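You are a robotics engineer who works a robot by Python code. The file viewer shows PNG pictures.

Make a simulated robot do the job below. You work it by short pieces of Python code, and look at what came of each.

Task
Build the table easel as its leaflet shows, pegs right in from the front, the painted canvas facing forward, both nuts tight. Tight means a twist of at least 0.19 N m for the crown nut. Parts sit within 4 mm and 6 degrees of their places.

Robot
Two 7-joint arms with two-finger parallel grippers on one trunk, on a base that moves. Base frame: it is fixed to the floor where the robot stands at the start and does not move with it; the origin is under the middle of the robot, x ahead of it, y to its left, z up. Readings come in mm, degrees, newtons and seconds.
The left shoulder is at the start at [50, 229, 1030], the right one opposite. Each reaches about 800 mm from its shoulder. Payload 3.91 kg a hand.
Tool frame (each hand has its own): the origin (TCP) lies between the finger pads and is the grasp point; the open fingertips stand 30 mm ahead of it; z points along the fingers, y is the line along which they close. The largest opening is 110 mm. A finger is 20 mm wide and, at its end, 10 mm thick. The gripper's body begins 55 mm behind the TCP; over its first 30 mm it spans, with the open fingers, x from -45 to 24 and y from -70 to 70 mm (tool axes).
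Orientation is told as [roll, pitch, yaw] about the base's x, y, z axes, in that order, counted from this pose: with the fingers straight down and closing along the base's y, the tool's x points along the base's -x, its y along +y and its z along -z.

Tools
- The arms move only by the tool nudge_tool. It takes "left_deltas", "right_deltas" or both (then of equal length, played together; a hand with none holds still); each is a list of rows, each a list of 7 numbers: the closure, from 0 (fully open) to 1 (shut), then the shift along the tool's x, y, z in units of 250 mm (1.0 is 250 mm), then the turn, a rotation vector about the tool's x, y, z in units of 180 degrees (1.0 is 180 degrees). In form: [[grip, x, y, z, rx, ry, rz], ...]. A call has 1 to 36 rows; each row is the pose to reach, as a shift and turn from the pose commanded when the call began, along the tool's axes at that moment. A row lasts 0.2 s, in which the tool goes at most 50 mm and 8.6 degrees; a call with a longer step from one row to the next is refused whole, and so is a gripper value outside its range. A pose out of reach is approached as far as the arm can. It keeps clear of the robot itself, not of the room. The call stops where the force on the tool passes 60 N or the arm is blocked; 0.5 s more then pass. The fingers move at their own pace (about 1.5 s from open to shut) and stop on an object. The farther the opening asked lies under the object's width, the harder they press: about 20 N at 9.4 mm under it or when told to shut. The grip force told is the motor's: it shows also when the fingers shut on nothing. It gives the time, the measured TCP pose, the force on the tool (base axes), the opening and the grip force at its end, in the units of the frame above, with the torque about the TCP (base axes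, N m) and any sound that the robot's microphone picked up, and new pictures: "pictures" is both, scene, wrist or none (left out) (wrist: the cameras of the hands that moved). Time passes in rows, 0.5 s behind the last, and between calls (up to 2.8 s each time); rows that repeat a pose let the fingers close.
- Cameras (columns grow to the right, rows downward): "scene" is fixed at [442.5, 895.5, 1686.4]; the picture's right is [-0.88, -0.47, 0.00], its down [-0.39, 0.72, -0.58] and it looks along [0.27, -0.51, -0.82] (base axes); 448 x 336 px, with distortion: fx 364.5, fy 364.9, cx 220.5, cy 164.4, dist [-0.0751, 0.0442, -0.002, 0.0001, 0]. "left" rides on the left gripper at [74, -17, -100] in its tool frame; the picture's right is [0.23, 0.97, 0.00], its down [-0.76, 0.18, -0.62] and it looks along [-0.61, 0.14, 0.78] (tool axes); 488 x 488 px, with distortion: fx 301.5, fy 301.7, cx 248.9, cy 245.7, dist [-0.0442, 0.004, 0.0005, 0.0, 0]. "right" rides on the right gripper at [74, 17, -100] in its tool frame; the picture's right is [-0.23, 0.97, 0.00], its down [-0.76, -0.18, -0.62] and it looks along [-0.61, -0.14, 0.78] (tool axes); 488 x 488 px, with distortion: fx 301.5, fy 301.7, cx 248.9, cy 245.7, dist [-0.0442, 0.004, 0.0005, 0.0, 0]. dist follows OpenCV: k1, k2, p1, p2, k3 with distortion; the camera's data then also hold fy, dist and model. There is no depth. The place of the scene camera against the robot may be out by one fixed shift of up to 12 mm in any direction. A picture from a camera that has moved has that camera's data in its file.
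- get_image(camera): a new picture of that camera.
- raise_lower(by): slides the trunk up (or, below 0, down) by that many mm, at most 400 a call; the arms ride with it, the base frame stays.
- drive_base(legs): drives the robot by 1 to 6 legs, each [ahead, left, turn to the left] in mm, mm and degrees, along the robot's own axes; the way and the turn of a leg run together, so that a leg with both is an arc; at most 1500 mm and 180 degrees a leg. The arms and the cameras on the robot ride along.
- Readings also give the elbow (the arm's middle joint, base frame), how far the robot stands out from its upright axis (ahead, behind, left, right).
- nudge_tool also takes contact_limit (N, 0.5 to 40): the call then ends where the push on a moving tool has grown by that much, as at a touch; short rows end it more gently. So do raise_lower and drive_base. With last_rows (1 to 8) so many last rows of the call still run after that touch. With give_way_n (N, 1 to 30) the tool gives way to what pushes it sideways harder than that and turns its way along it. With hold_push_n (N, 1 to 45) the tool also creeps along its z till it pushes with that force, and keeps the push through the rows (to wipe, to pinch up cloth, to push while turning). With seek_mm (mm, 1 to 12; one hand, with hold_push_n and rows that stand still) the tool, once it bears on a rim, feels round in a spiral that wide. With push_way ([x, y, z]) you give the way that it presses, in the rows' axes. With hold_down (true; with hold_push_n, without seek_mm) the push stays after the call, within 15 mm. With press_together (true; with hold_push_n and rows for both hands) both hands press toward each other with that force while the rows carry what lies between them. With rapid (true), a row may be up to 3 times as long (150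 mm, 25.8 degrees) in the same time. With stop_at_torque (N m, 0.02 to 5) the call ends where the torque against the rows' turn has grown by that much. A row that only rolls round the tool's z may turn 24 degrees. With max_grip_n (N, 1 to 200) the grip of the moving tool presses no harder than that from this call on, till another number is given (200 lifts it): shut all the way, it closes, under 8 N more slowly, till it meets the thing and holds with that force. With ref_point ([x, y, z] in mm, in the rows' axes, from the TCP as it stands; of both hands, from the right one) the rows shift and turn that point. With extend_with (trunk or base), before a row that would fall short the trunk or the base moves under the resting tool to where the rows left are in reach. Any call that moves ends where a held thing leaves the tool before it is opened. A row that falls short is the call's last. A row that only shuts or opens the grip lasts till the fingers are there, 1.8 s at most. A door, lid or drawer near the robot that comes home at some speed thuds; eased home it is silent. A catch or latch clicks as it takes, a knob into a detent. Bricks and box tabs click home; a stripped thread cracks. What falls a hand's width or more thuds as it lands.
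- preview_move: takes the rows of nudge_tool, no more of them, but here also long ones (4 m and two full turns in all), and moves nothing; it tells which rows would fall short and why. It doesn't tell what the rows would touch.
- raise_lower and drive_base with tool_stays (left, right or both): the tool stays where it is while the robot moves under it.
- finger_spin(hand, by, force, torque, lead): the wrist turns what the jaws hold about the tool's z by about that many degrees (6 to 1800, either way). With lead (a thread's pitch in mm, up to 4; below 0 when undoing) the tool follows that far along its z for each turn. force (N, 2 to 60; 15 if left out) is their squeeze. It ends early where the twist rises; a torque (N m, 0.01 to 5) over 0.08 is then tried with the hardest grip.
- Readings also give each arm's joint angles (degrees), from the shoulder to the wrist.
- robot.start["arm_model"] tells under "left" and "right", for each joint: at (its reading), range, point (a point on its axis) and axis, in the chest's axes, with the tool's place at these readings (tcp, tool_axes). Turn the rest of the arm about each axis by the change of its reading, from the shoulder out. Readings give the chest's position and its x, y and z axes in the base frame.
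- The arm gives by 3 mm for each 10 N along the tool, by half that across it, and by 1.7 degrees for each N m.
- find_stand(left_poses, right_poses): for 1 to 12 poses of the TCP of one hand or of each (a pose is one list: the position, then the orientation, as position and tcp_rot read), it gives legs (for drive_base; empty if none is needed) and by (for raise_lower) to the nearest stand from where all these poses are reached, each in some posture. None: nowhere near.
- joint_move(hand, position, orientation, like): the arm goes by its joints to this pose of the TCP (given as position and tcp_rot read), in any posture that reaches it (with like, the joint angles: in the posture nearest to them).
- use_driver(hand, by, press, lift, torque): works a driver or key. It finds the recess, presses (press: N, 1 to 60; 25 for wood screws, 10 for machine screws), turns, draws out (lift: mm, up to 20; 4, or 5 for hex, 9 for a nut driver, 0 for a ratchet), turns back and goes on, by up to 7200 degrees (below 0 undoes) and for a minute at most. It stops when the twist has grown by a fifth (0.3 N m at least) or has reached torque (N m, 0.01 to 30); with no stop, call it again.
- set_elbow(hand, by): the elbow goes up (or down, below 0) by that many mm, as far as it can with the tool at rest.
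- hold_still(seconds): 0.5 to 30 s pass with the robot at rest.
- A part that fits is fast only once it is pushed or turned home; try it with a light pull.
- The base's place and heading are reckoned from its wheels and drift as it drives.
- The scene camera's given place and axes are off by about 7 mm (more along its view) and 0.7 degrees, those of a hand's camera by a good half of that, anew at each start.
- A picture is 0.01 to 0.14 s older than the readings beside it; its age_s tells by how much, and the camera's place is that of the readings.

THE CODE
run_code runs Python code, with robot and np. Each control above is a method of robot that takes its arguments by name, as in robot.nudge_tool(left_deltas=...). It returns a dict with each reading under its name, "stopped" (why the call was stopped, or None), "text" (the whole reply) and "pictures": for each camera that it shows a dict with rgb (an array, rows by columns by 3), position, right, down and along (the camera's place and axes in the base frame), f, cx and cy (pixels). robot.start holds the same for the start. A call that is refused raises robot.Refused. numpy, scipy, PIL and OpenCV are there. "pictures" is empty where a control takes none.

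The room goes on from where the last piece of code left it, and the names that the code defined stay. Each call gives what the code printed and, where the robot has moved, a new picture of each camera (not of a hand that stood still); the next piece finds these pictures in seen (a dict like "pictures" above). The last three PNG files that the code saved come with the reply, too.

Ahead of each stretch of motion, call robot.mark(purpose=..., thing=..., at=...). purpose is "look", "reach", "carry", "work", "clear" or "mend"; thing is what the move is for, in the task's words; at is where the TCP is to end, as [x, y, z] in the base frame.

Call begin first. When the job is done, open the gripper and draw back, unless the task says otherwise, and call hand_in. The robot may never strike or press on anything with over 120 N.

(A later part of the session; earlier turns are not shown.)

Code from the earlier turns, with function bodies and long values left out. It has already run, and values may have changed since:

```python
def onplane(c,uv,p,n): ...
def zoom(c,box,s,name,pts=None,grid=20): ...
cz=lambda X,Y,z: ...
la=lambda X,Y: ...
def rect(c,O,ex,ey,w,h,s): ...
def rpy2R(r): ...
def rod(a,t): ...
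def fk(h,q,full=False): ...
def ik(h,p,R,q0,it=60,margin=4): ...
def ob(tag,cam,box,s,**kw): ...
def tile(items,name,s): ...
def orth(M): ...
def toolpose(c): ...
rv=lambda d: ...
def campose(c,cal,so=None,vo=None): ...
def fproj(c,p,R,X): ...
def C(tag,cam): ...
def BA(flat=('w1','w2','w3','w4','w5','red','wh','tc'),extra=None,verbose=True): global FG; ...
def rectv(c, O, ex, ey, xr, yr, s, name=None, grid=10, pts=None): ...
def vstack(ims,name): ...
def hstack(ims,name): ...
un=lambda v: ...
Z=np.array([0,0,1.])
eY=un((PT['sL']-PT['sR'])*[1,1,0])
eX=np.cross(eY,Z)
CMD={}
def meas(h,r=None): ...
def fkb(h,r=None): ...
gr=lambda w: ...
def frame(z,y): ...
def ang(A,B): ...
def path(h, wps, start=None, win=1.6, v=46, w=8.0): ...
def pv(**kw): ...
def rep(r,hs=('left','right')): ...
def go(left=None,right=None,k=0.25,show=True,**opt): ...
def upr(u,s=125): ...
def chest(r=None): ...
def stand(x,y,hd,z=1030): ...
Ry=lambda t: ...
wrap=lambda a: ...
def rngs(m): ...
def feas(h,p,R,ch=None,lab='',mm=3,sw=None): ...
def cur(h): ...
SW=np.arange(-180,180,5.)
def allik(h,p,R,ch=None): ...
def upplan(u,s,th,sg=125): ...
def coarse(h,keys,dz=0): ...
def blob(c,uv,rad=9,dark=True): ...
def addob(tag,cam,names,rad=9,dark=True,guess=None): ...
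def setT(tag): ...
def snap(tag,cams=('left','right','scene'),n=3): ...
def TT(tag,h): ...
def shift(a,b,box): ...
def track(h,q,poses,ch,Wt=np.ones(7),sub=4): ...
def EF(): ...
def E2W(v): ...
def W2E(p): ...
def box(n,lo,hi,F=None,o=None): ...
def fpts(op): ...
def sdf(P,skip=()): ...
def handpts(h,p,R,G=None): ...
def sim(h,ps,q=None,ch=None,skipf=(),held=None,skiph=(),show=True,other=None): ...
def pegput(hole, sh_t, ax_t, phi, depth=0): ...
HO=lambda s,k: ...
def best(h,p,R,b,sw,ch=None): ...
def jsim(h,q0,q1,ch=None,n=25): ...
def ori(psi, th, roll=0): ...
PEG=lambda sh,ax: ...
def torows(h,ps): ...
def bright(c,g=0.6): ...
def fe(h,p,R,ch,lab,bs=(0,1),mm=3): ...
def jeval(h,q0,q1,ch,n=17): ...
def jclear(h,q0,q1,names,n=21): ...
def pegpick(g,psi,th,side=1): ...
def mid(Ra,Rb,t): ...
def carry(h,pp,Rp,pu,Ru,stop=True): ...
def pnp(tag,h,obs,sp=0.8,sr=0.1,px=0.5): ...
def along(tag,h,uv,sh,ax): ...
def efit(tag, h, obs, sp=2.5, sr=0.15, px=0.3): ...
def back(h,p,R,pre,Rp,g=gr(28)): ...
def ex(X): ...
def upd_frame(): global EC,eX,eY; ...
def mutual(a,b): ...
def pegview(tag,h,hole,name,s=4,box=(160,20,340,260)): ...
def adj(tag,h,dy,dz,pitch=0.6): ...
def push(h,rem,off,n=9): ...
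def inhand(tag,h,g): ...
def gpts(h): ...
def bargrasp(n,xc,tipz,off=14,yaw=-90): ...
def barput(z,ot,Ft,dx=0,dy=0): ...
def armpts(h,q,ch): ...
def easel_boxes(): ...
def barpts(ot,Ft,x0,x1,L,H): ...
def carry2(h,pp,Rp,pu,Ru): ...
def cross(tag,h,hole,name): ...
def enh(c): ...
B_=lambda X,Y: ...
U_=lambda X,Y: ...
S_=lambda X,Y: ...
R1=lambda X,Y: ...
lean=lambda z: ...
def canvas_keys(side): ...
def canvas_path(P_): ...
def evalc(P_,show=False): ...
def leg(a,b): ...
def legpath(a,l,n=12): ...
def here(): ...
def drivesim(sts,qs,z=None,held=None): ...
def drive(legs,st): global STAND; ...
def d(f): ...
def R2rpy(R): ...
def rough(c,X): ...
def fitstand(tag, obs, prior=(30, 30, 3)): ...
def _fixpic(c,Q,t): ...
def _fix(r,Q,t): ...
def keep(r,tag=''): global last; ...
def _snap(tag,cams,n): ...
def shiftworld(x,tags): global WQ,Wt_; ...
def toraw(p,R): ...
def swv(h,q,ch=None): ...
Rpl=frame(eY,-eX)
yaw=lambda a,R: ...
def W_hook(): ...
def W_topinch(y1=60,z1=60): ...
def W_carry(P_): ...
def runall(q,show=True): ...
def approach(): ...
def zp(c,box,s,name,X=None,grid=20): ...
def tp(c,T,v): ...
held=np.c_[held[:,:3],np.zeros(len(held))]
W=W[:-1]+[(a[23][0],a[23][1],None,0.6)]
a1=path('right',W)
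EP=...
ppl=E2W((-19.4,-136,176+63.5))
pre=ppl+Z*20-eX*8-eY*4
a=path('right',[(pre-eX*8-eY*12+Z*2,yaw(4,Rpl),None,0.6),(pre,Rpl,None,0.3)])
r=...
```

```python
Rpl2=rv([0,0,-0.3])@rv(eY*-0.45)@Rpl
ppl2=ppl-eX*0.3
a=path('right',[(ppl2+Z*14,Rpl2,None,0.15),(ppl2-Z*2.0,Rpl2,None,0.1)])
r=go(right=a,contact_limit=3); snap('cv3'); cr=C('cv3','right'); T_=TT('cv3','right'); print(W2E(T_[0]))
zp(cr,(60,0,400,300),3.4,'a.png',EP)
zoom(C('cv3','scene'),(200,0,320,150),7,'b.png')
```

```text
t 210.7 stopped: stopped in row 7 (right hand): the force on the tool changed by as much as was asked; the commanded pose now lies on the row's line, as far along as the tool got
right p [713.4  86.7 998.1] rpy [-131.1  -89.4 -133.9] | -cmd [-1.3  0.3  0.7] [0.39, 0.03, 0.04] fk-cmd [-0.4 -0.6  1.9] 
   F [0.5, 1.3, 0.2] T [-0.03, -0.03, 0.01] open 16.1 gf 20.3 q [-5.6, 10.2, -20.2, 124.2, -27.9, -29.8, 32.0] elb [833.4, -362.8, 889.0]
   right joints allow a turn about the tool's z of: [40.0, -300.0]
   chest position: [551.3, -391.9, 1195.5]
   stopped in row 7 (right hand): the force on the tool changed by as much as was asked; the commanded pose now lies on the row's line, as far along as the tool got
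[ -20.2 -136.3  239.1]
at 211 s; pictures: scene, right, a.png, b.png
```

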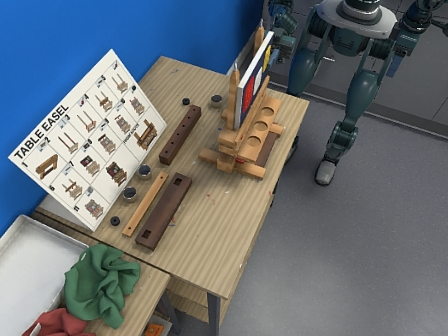

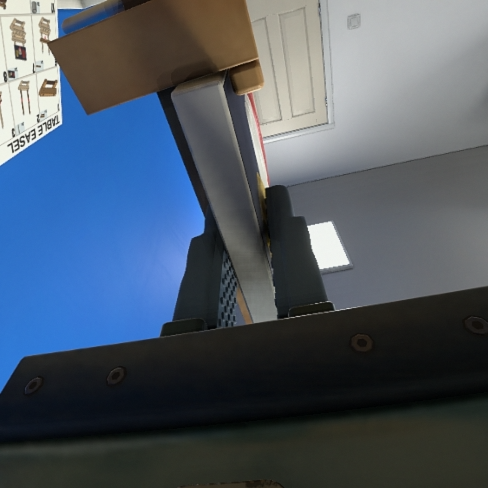

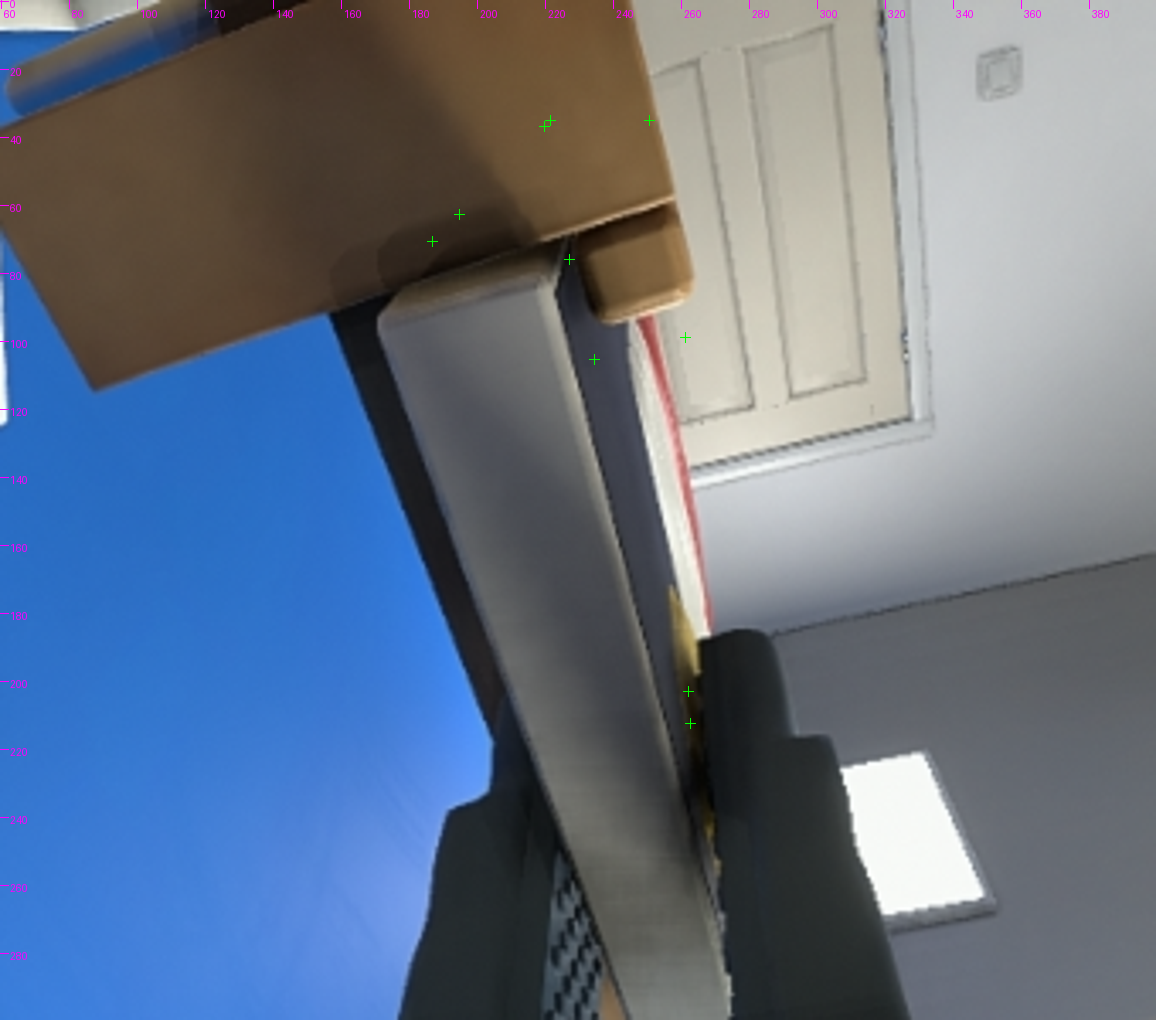

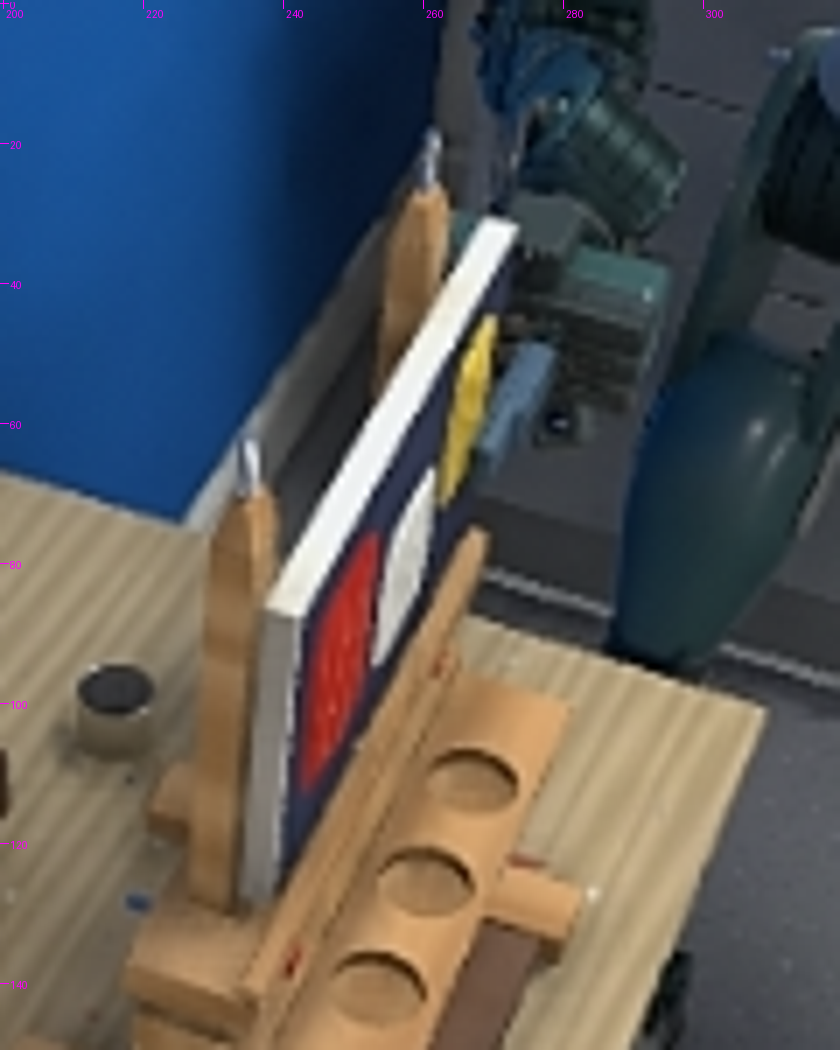

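```python
p_,R_=CMD['right']; print(W2E(p_))
pe0=E2W((-18.3,-164,238.5)); pe1=E2W((-17.8,-137.2,238.5))
robot.mark(purpose='carry',thing='canvas: slide to the middle of the ledge',at=toraw(pe1,Rpl2)[0])
r=go(right=[(p_-Z*0.8,R_,gr(27))]+[(p_-Z*0.8,R_,gr(27))]+path('right',[(pe0,Rpl2,None,0.35)],start=(p_-Z*0.8,R_,gr(27))),show=True)
snap('cv4'); cr=C('cv4','right'); T_=TT('cv4','right'); print(W2E(T_[0]))
zp(cr,(60,0,400,340),3.2,'a.png',[E2W((x_,-147,z_)) for x_ in (-25.4,-12.4) for z_ in (175,239,325)])
```

```text
[ -20.6 -136.1  238.8]
t 212.8 stopped: None
right p [ 719.4   59.  1000.4] rpy [-37.7 -89.4 132.7] | -cmd [0.7 0.4 2. ] [-0.48, 0.04, 0.04] fk-cmd [1.  0.2 1.7] 
   F [-0.3, 0.1, -0.1] T [-0.01, -0.0, 0.0] open 27.1 gf 0.0 q [-10.5, 11.7, -19.8, 129.3, -27.9, -30.7, 31.6] elb [842.3, -391.6, 893.9]
   right joints allow a turn about the tool's z of: [40.0, -300.0]
   chest position: [551.4, -391.9, 1195.6]
[ -17.7 -163.9  240.2]
at 213 s; pictures: scene, right, a.png
```

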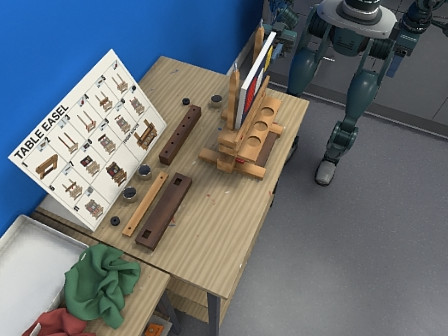

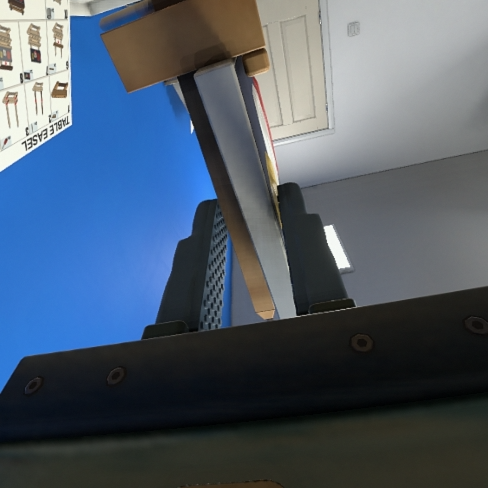

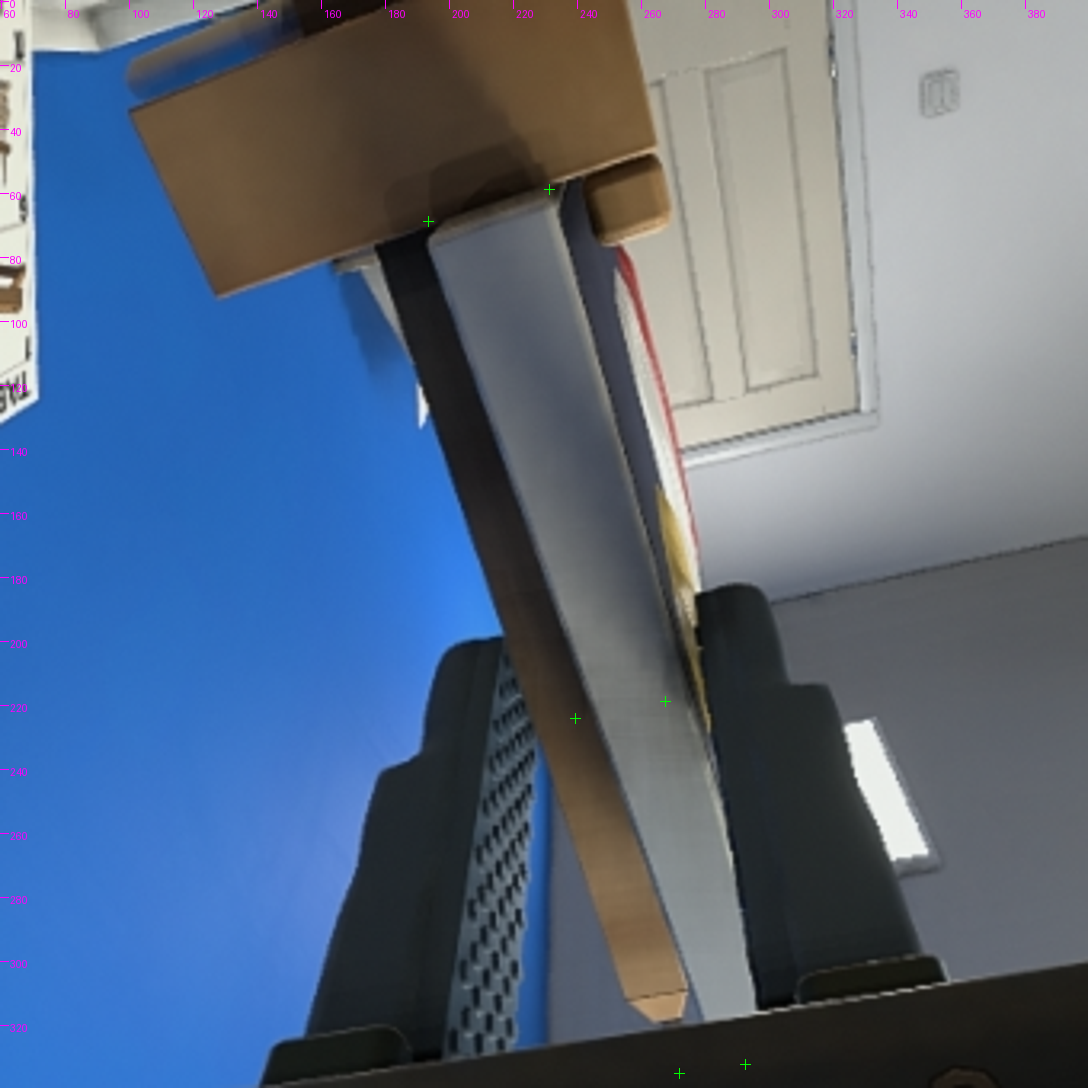

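```python
def onE(c,uv,y): return W2E(onplane(c,uv,E2W((0,y,0)),eY)).round(1)
zz=lambda X,Y,b=(60,0),s=3.2:(b[0]+X/s-0.5,b[1]+Y/s-0.5)
print('ledge',[onE(cr,zz(*u),-138) for u in ((216,298),(660,148),(128,108),(628,0))])
print('lip',[onE(cr,zz(*u),-138) for u in ((585,178),(600,246),(672,222))])
print('canvas back',[onE(cr,zz(*u),-147) for u in ((428,238),(505,450),(560,610),(625,790),(705,1020))])
print('canvas front',[onE(cr,zz(*u),-147) for u in ((558,195),(625,450),(690,690),(735,900),(757,1008))])
print('upright back',[onE(cr,zz(*u),-101.5) for u in ((375,247),(440,445),(505,635),(570,825),(626,997))],'front',onE(cr,zz(688,990),-101.5))
zoom(cr,(200,140,320,330),6,'a.png')
zoom(C('cv4','scene'),(200,0,320,150),7,'b.png')
```

```text
ledge [array([  16.2, -138. ,  177.6]), array([ -37.4, -138. ,  174.6]), array([  17. , -138. ,  157.9]), array([ -36.7, -138. ,  161.2])]
lip [array([ -28.8, -138. ,  175.6]), array([ -28.9, -138. ,  182.6]), array([ -37.4, -138. ,  181.9])]
canvas back [array([ -11.8, -147. ,  176.5]), array([ -13.4, -147. ,  199.9]), array([ -14.6, -147. ,  221.8]), array([ -16.6, -147. ,  253.2]), array([ -19.9, -147. ,  309.6])]
canvas front [array([ -26.1, -147. ,  175.7]), array([ -27.3, -147. ,  203.1]), array([ -29.2, -147. ,  237.8]), array([ -29.6, -147. ,  279.9]), array([ -29.7, -147. ,  308.3])]
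upright back [array([   4.7, -101.5,  180.4]), array([   4.7, -101.5,  210.7]), array([   4.2, -101.5,  247.3]), array([   3.6, -101.5,  295.2]), array([   3.6, -101.5,  353.7])] front [ -12.2 -101.5  354.6]
at 213 s; pictures: a.png, b.png
```

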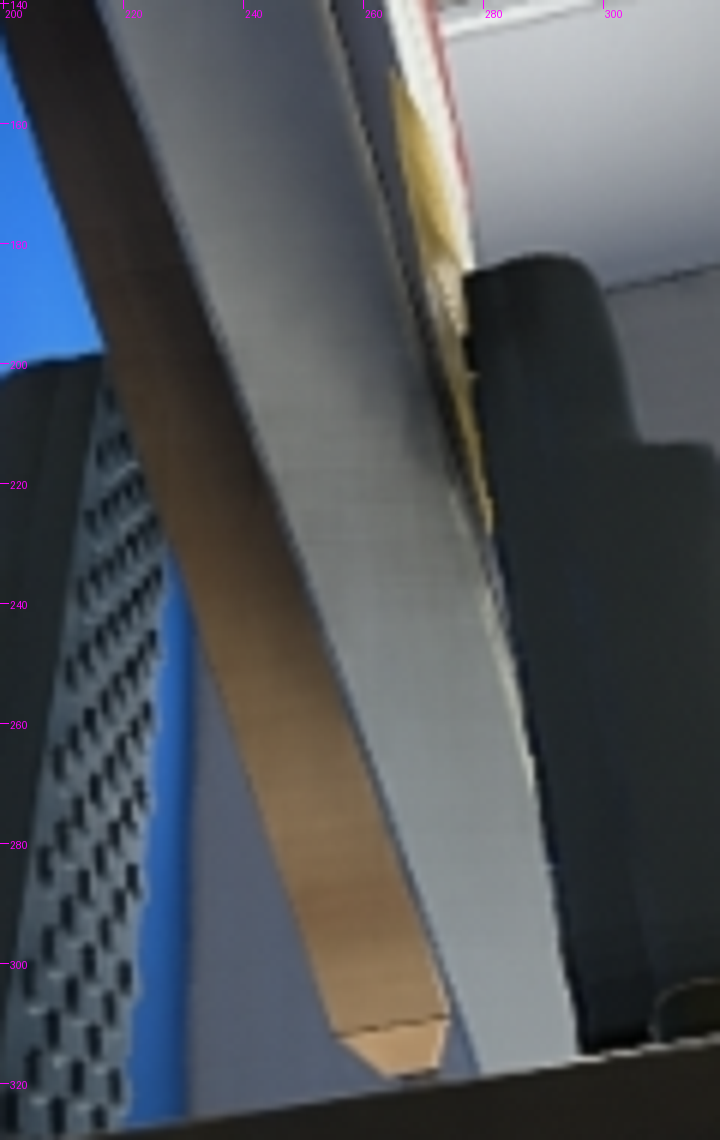

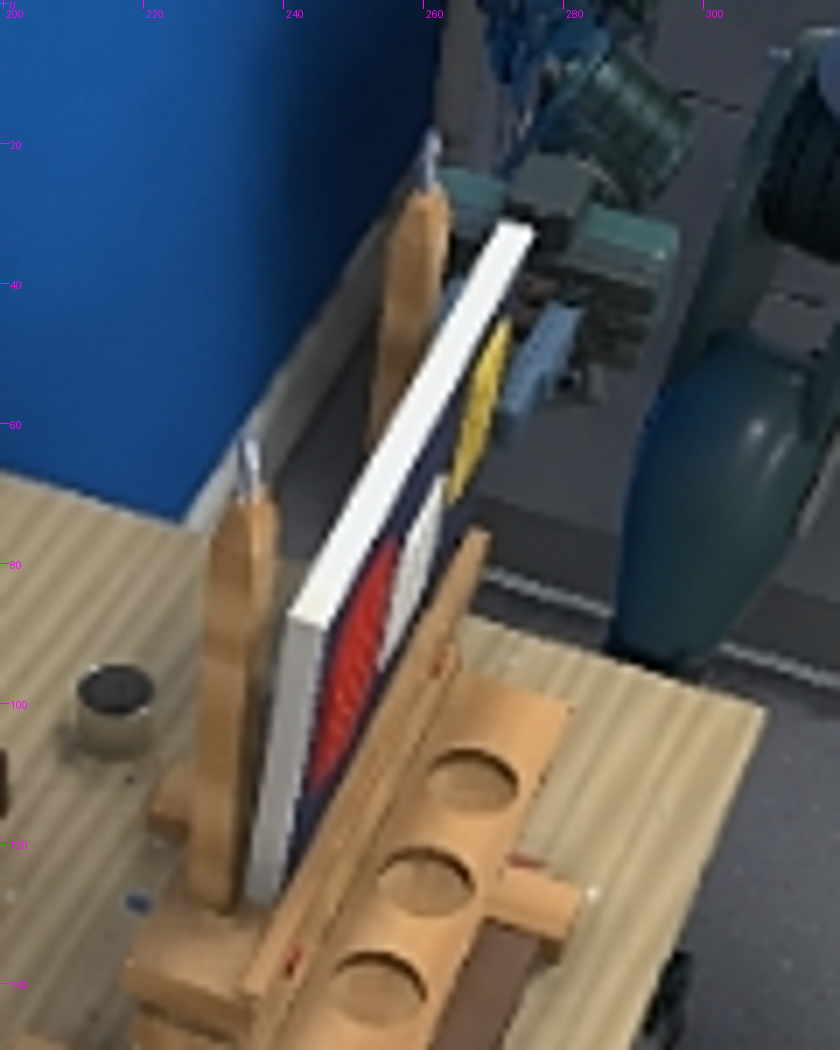

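```python
Rpl3=rv([0,0,-0.3])@rv(eY*-2.8)@Rpl
p_,R_=CMD['right']; print(W2E(p_))
pe0=E2W((-21.6,-164,239)); pe1=E2W((-21.6,-137.6,239))
a=[(p_+(pe0-p_)*0.3,mid(R_,Rpl3,.5),gr(22)),(p_+(pe0-p_)*0.7,Rpl3,gr(17)),(pe0,Rpl3,gr(9)),(pe0,Rpl3,gr(9))]
r=go(right=a)
r=go(right=path('right',[(pe1,Rpl3,None,0.12)]),contact_limit=4)
snap('cv5'); cr=C('cv5','right'); T_=TT('cv5','right'); print(W2E(T_[0]))
zp(cr,(60,0,400,340),3.2,'a.png')
zoom(C('cv5','scene'),(200,0,320,150),7,'b.png')
```

```text
[ -18.1 -163.9  239. ]
t 213.7 stopped: None
right p [716.1  58.2 999.4] rpy [-82.8 -86.9 177.9] | -cmd [ 0.7 -0.2  0.5] [-0.36, -0.31, 0.13] fk-cmd [1.4 0.  1.3] 
   F [0.8, 0.2, 0.2] T [0.0, -0.03, -0.02] open 13.5 gf 9.7 q [-10.4, 11.7, -20.5, 129.2, -29.4, -30.8, 30.3] elb [839.7, -390.3, 893.6]
   right joints allow a turn about the tool's z of: [40.0, -300.0]
   chest position: [551.4, -391.9, 1195.5]
t 215.4 stopped: None
right p [ 712.6   82.5 1001.1] rpy [ -86.   -87.1 -178.9] | -cmd [-0.3 -2.2  2.2] [-0.19, -0.11, 0.13] fk-cmd [ 0.4 -1.5  0.6] 
   F [0.4, -3.2, 1.6] T [0.04, -0.08, -0.01] open 13.5 gf 8.8 q [-5.6, 10.8, -20.8, 124.8, -28.1, -31.0, 30.0] elb [834.9, -366.5, 887.3]
   right joints allow a turn about the tool's z of: [40.0, -300.0]
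   chest position: [551.3, -392.3, 1195.6]
[ -21.5 -139.5  240.1]
at 215 s; pictures: scene, right, a.png, b.png
```

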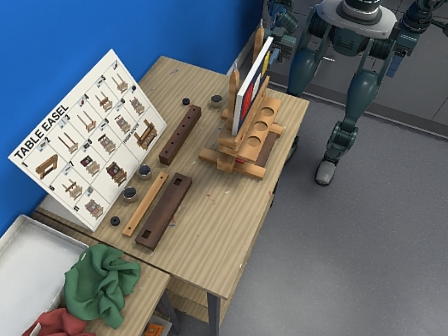

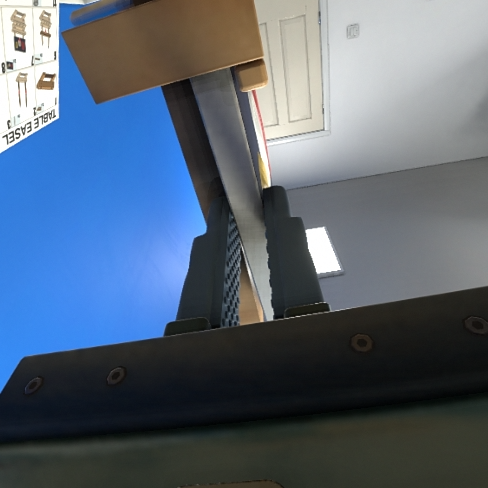

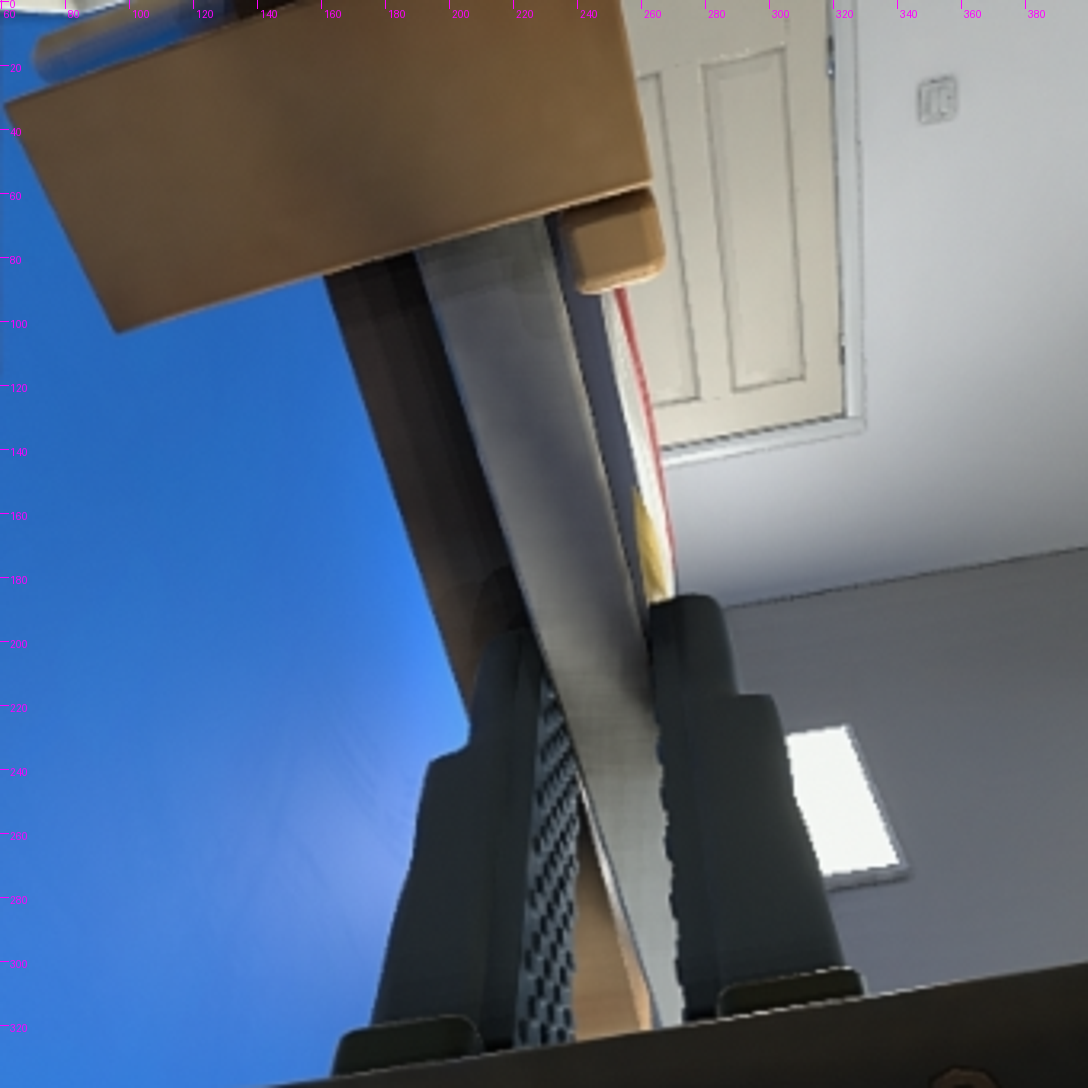

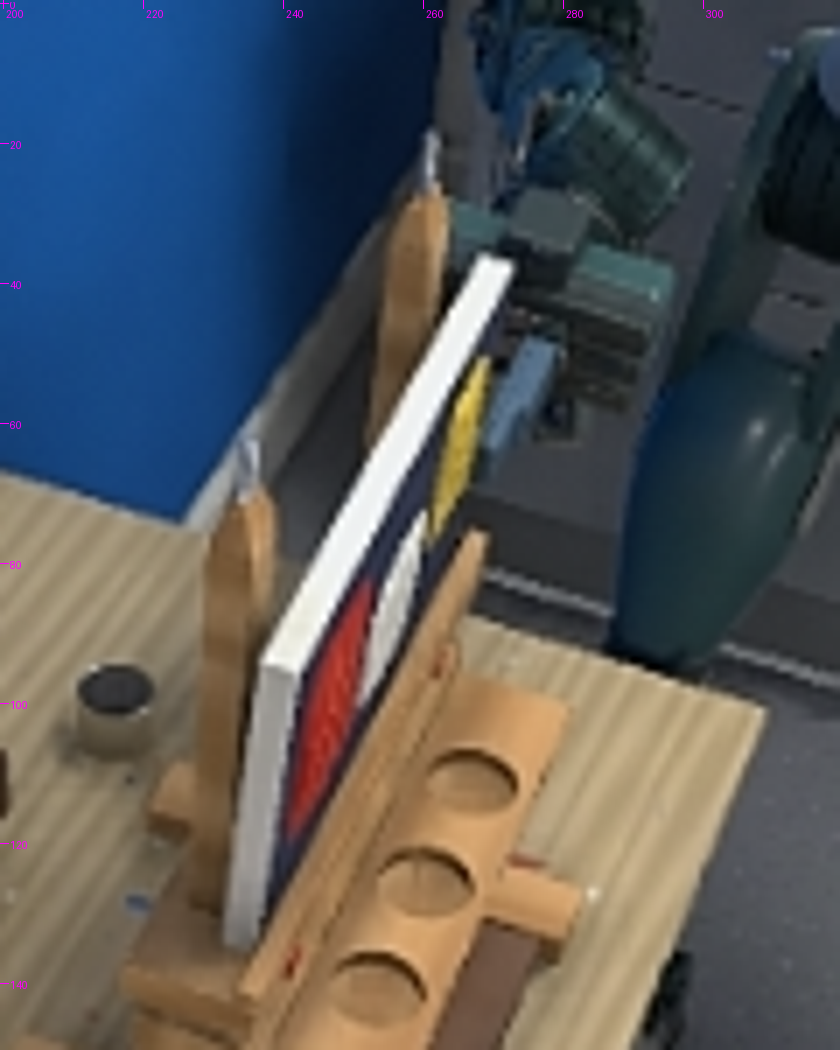

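```python
snap('cv5',n=8); cr=C('cv5','right'); T_=TT('cv5','right'); cs=C('cv5','scene')
for z_ in (10,13,15,17,20,30): print(z_,tp(cr,T_,(10,-7,z_)).round(1),tp(cr,T_,(10,7,z_)).round(1))
zoom(cr,(205,175,285,255),12,'a.png')
def cvpts(y0,tilt=3.0,xb=-10):
    t=np.radians(tilt); out=[]
    for y_ in (-120,120):
        for x_ in (0,-14):
            for z_ in (0,150): out.append(E2W((xb+x_*np.cos(t)-z_*np.sin(t),y0+y_,176+z_*np.cos(t)+x_*np.sin(t))))
    return out
ref=[E2W((lean(394),s_*90-0.6,394)) for s_ in (-1,1)]+[E2W((x_-1,138,z_)) for x_,z_ in ((20,177),(-34,182),(20,157))]+[E2W((-35,-138,182))]
zp(cs,(210,10,290,150),9,'b.png',cvpts(0)+ref)
```

```text
10 [229.6 217.2] [262.3 210.6]
13 [229.9 213.4] [262.  206.8]
15 [230.1 210.9] [261.8 204.4]
17 [230.3 208.5] [261.6 202. ]
20 [230.6 204.9] [261.3 198.5]
30 [231.4 194. ] [260.4 187.9]
at 215 s; pictures: a.png, b.png
```

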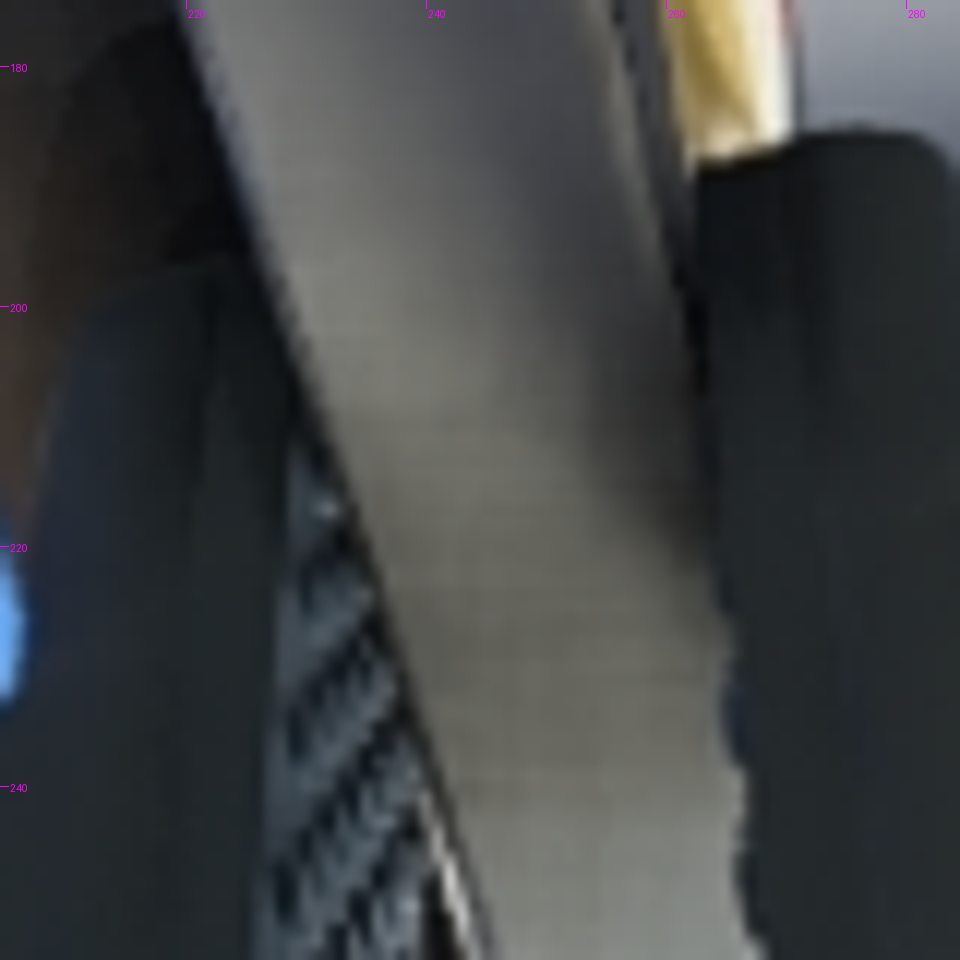

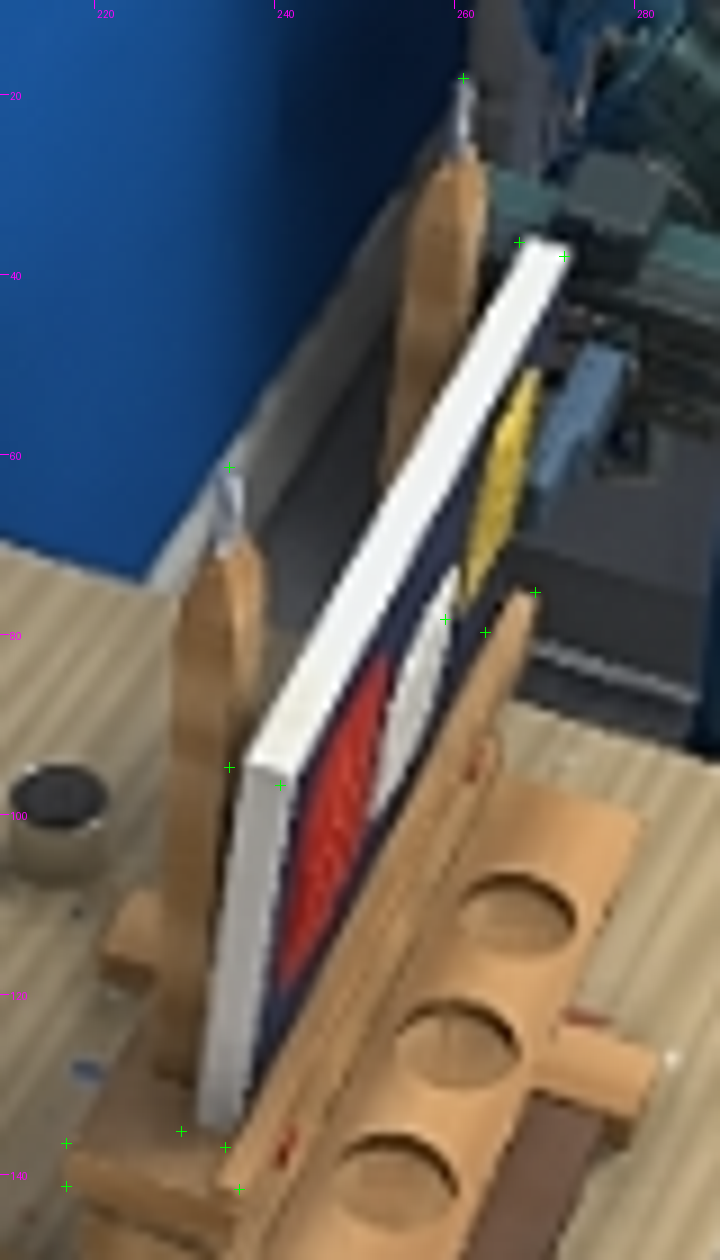

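```python
pe2=E2W((-21.4,-134.6,240.6))
p_,R_=CMD['right']; print(W2E(p_))
r=go(right=path('right',[(p_+Z*1.1,Rpl3,None,-1),(pe2,Rpl3,None,0.05)]),contact_limit=3)
p_,R_=CMD['right']
r=go(right=[(p_,R_,gr(g_)) for g_ in (17,21,25,30)],show=True)
snap('cv6',n=6); cr=C('cv6','right'); T_=TT('cv6','right'); print(W2E(T_[0])); cs=C('cv6','scene')
zp(cr,(60,0,400,340),3.2,'a.png')
zp(cs,(210,10,290,150),9,'b.png',cvpts(0)+ref)
```

```text
[ -21.6 -138.1  239.4]
t 216.7 stopped: None
right p [ 714.2   87.9 1000.7] rpy [-84.3 -87.1 179.4] | -cmd [1.3 0.3 0.2] [-0.28, -0.11, 0.13] fk-cmd [ 0.7  0.2 -1.3] 
   F [0.1, -0.2, 1.3] T [0.06, 0.01, 0.01] open 13.5 gf 8.6 q [-4.7, 10.9, -20.8, 124.1, -27.5, -31.2, 29.9] elb [839.2, -358.2, 889.1]
   right joints allow a turn about the tool's z of: [40.0, -300.0]
   chest position: [551.3, -392.0, 1195.5]
t 218.1 stopped: None
right p [ 714.    87.9 1000.6] rpy [-84.6 -87.1 179.4] | -cmd [0.9 0.2 0.2] [-0.19, -0.08, -0.2] fk-cmd [ 0.8  0.2 -1. ] 
   F [-0.8, 0.2, -0.7] T [0.01, -0.01, -0.02] open 30.3 gf 0.1 q [-4.8, 10.6, -20.7, 124.1, -27.8, -31.2, 29.9] elb [836.1, -363.3, 889.5]
   right joints allow a turn about the tool's z of: [40.0, -300.0]
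   chest position: [551.3, -391.9, 1195.6]
[ -20.6 -134.4  240.3]
at 218 s; pictures: scene, right, a.png, b.png
```

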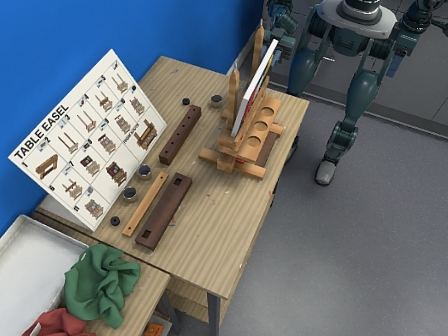

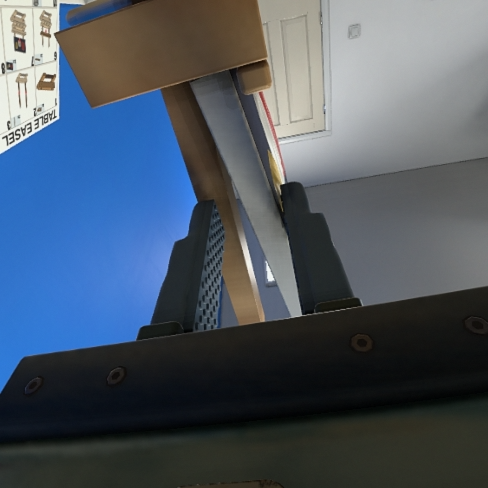

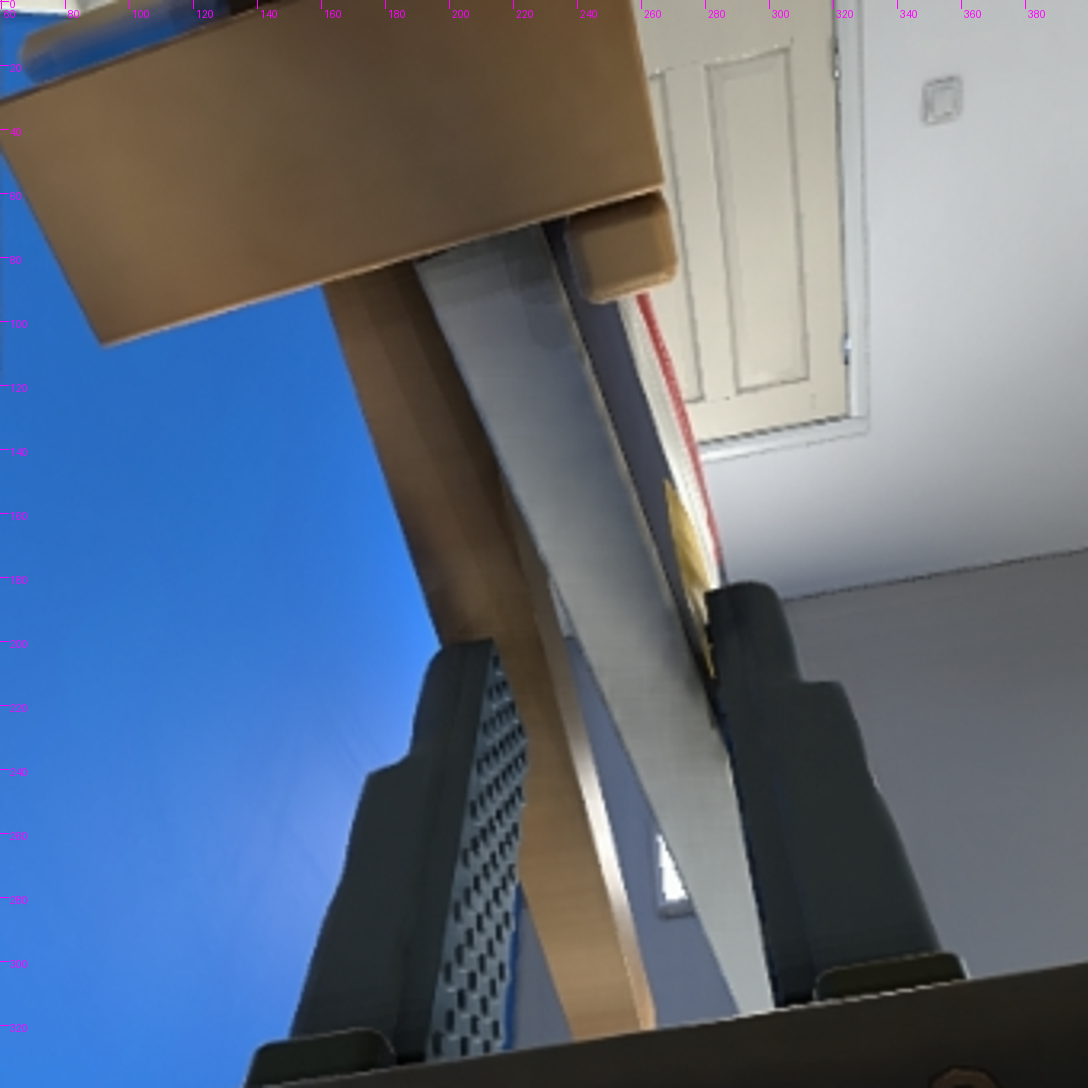

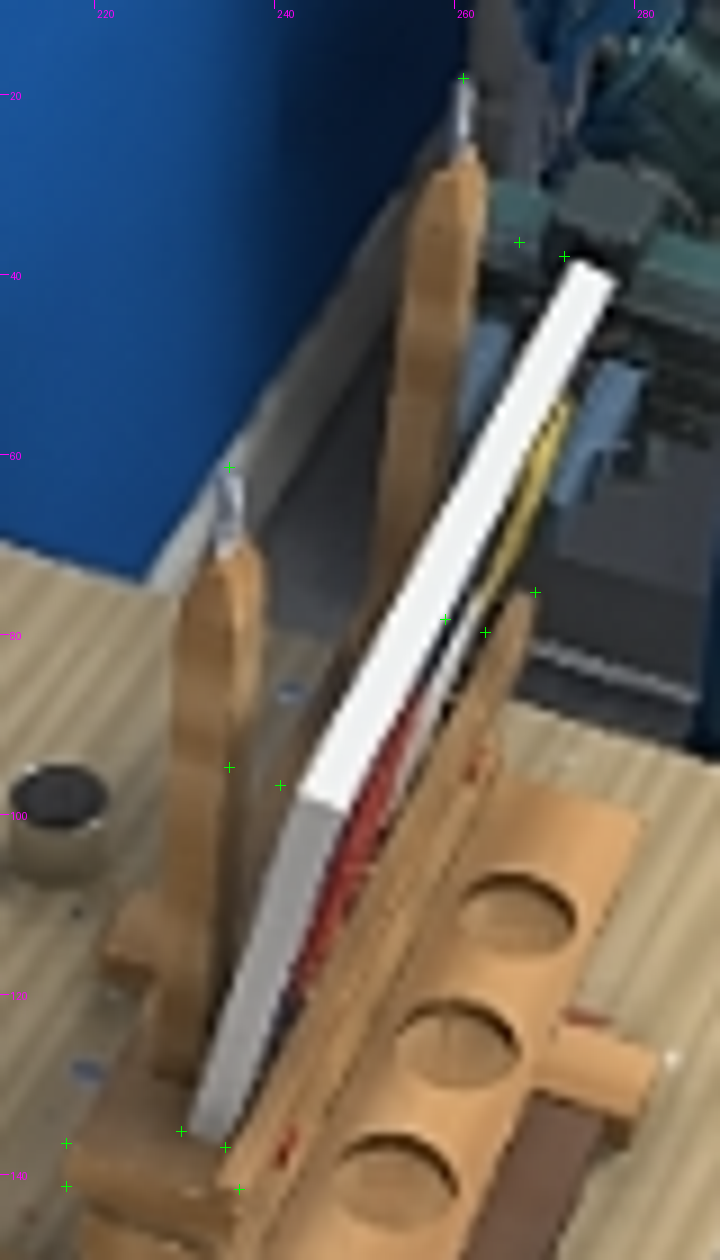

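```python
print('ledge',[onE(cr,zz(*u),-138) for u in ((103,348),(665,184),(0,115),(632,0))])
print('lip',[onE(cr,zz(*u),-138) for u in ((566,216),(586,300),(680,275))])
print('canvas back',[onE(cr,zz(*u),-120) for u in ((415,265),(500,462),(577,637),(660,835),(738,1015))])
print('canvas front',[onE(cr,zz(*u),-120) for u in ((542,225),(600,390),(668,580),(720,730))])
print('upright back',[onE(cr,zz(*u),-101.5) for u in ((323,285),(385,475),(442,645),(522,890),(572,1040))],'front',onE(cr,zz(642,1030),-101.5),onE(cr,zz(575,770),-101.5))
c2=C('cv2','right'); z2_=lambda X,Y: zz(X,Y,(60,0),3.4)
c3=C('cv3','right'); print('ledge cv3',[onE(c3,z2_(*u),-138) for u in ((93,390),(676,197),(0,225),(0,128),(632,0))])
zoom(cr,(180,40,290,120),10,'a.png')
```

```text
ledge [array([  16.2, -138. ,  177.6]), array([ -36.4, -138. ,  174.3]), array([  16., -138.,  159.]), array([ -35.7, -138. ,  161.6])]
lip [array([ -27.8, -138. ,  175.1]), array([ -28.2, -138. ,  182. ]), array([ -36.7, -138. ,  181.4])]
canvas back [array([ -10.4, -120. ,  178.8]), array([ -14.1, -120. ,  200.7]), array([ -18.4, -120. ,  225.1]), array([ -24.1, -120. ,  261. ]), array([ -31.8, -120. ,  306.3])]
canvas front [array([ -24.2, -120. ,  177.6]), array([ -27. , -120. ,  194.8]), array([ -31.2, -120. ,  219.1]), array([ -35.2, -120. ,  243.2])]
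upright back [array([   5.2, -101.5,  181.3]), array([   5.1, -101.5,  205.7]), array([   4.8, -101.5,  232.9]), array([   4.7, -101.5,  286. ]), array([   4.6, -101.5,  331.9])] front [ -10.9 -101.5  331.2] [ -10.6 -101.5  260.1]
ledge cv3 [array([  16.8, -138. ,  176.2]), array([ -36.5, -138. ,  173.5]), array([  17.4, -138. ,  162.6]), array([  13.6, -138. ,  156.6]), array([ -35.9, -138. ,  160.4])]
at 218 s; pictures: a.png
```

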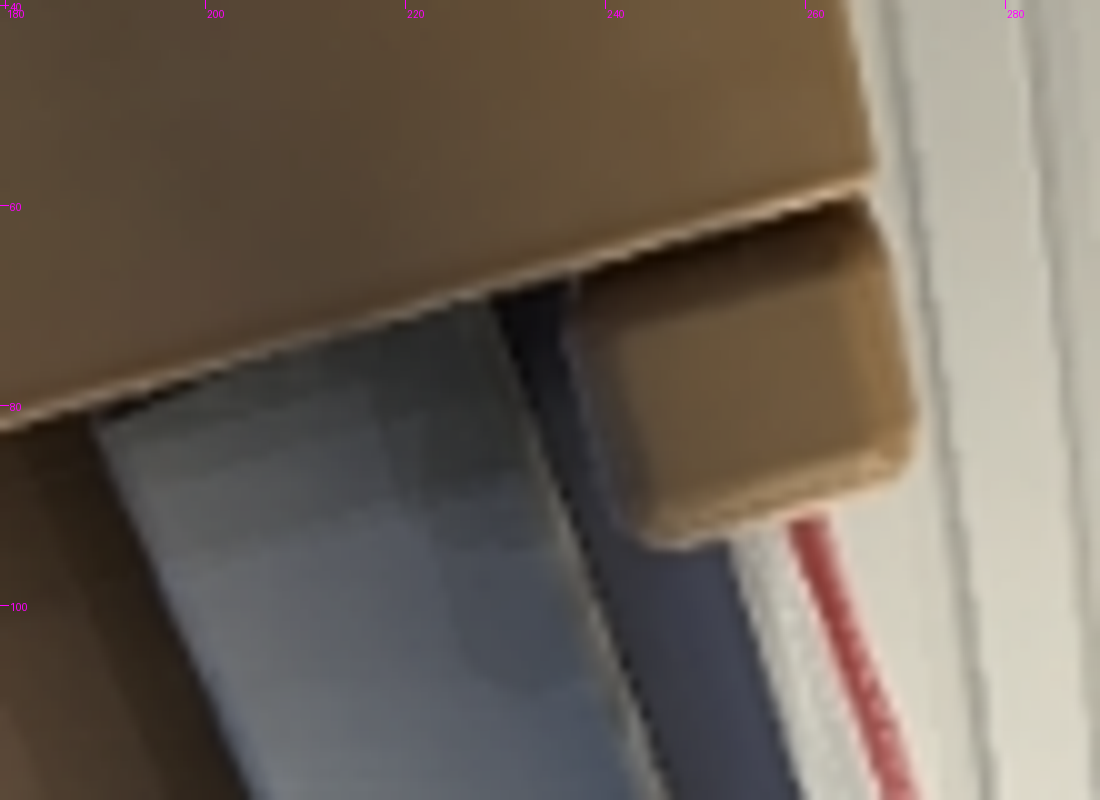

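```python
robot.mark(purpose='mend',thing='canvas: right it and set its foot against the lip',at=toraw(E2W((-25,-134.5,240.3)),Rpl3)[0])
p_,R_=CMD['right']; print(W2E(p_))
Rpl4=rv(eY*-3.4)@rv([0,0,-0.3])@Rpl
r=go(right=[(p_,mid(R_,Rpl4,k_),gr(g_)) for k_,g_ in ((.3,25),(.6,20),(1,15),(1,3),(1,3))],k=0)
Rpl5=rv([0,0,0.55])@Rpl4
pf=p_-eX*4.2
r=go(right=[(p_+Z*0.8,Rpl4,gr(3)),(p_+Z*0.8-eX*1.2,mid(Rpl4,Rpl5,.4),gr(3)),(p_+Z*0.8-eX*2.4,mid(Rpl4,Rpl5,.8),gr(3)),(p_+Z*0.6-eX*3.5,Rpl5,gr(3)),(pf,Rpl5,gr(3)),(pf-Z*0.2,Rpl5,gr(3)),(pf-Z*0.2,Rpl5,gr(3)),(pf-Z*0.2,Rpl5,gr(3))],k=0)
snap('cv7',n=6); cr=C('cv7','right'); T_=TT('cv7','right'); print(W2E(T_[0])); cs=C('cv7','scene')
zoom(cr,(180,40,290,120),10,'a.png')
zp(cs,(210,10,290,150),9,'b.png',cvpts(0,3.5,-12.5)+ref)
```

```text
[ -20.9 -134.5  240.4]
t 219.5 stopped: None
right p [ 713.8   88.1 1001.8] rpy [ -89.   -86.8 -176.1] | -cmd [0.4 0.3 1.5] [-0.09, 0.19, -0.06] fk-cmd [-0.   0.6  1. ] 
   F [0.2, -0.5, 0.2] T [-0.01, -0.01, 0.02] open 13.9 gf 19.4 q [-4.6, 10.6, -20.8, 124.1, -28.0, -31.1, 29.7] elb [836.9, -357.1, 888.5]
   right joints allow a turn about the tool's z of: [40.0, -300.0]
   chest position: [551.3, -391.9, 1195.6]
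t 221.2 stopped: None
right p [ 710.2   88.3 1000.7] rpy [ -89.4  -86.6 -175.4] | -cmd [1.1 0.9 0.6] [-0.05, -0.0, -0.31] fk-cmd [0.5 1.2 0.7] 
   F [1.4, 0.3, 0.8] T [0.04, -0.05, -0.14] open 13.9 gf 20.5 q [-4.5, 10.2, -21.2, 123.9, -28.3, -31.1, 29.5] elb [834.4, -357.6, 888.4]
   right joints allow a turn about the tool's z of: [40.0, -300.0]
   chest position: [551.4, -391.9, 1195.6]
[ -24.6 -133.9  240.6]
at 221 s; pictures: scene, right, a.png, b.png
```

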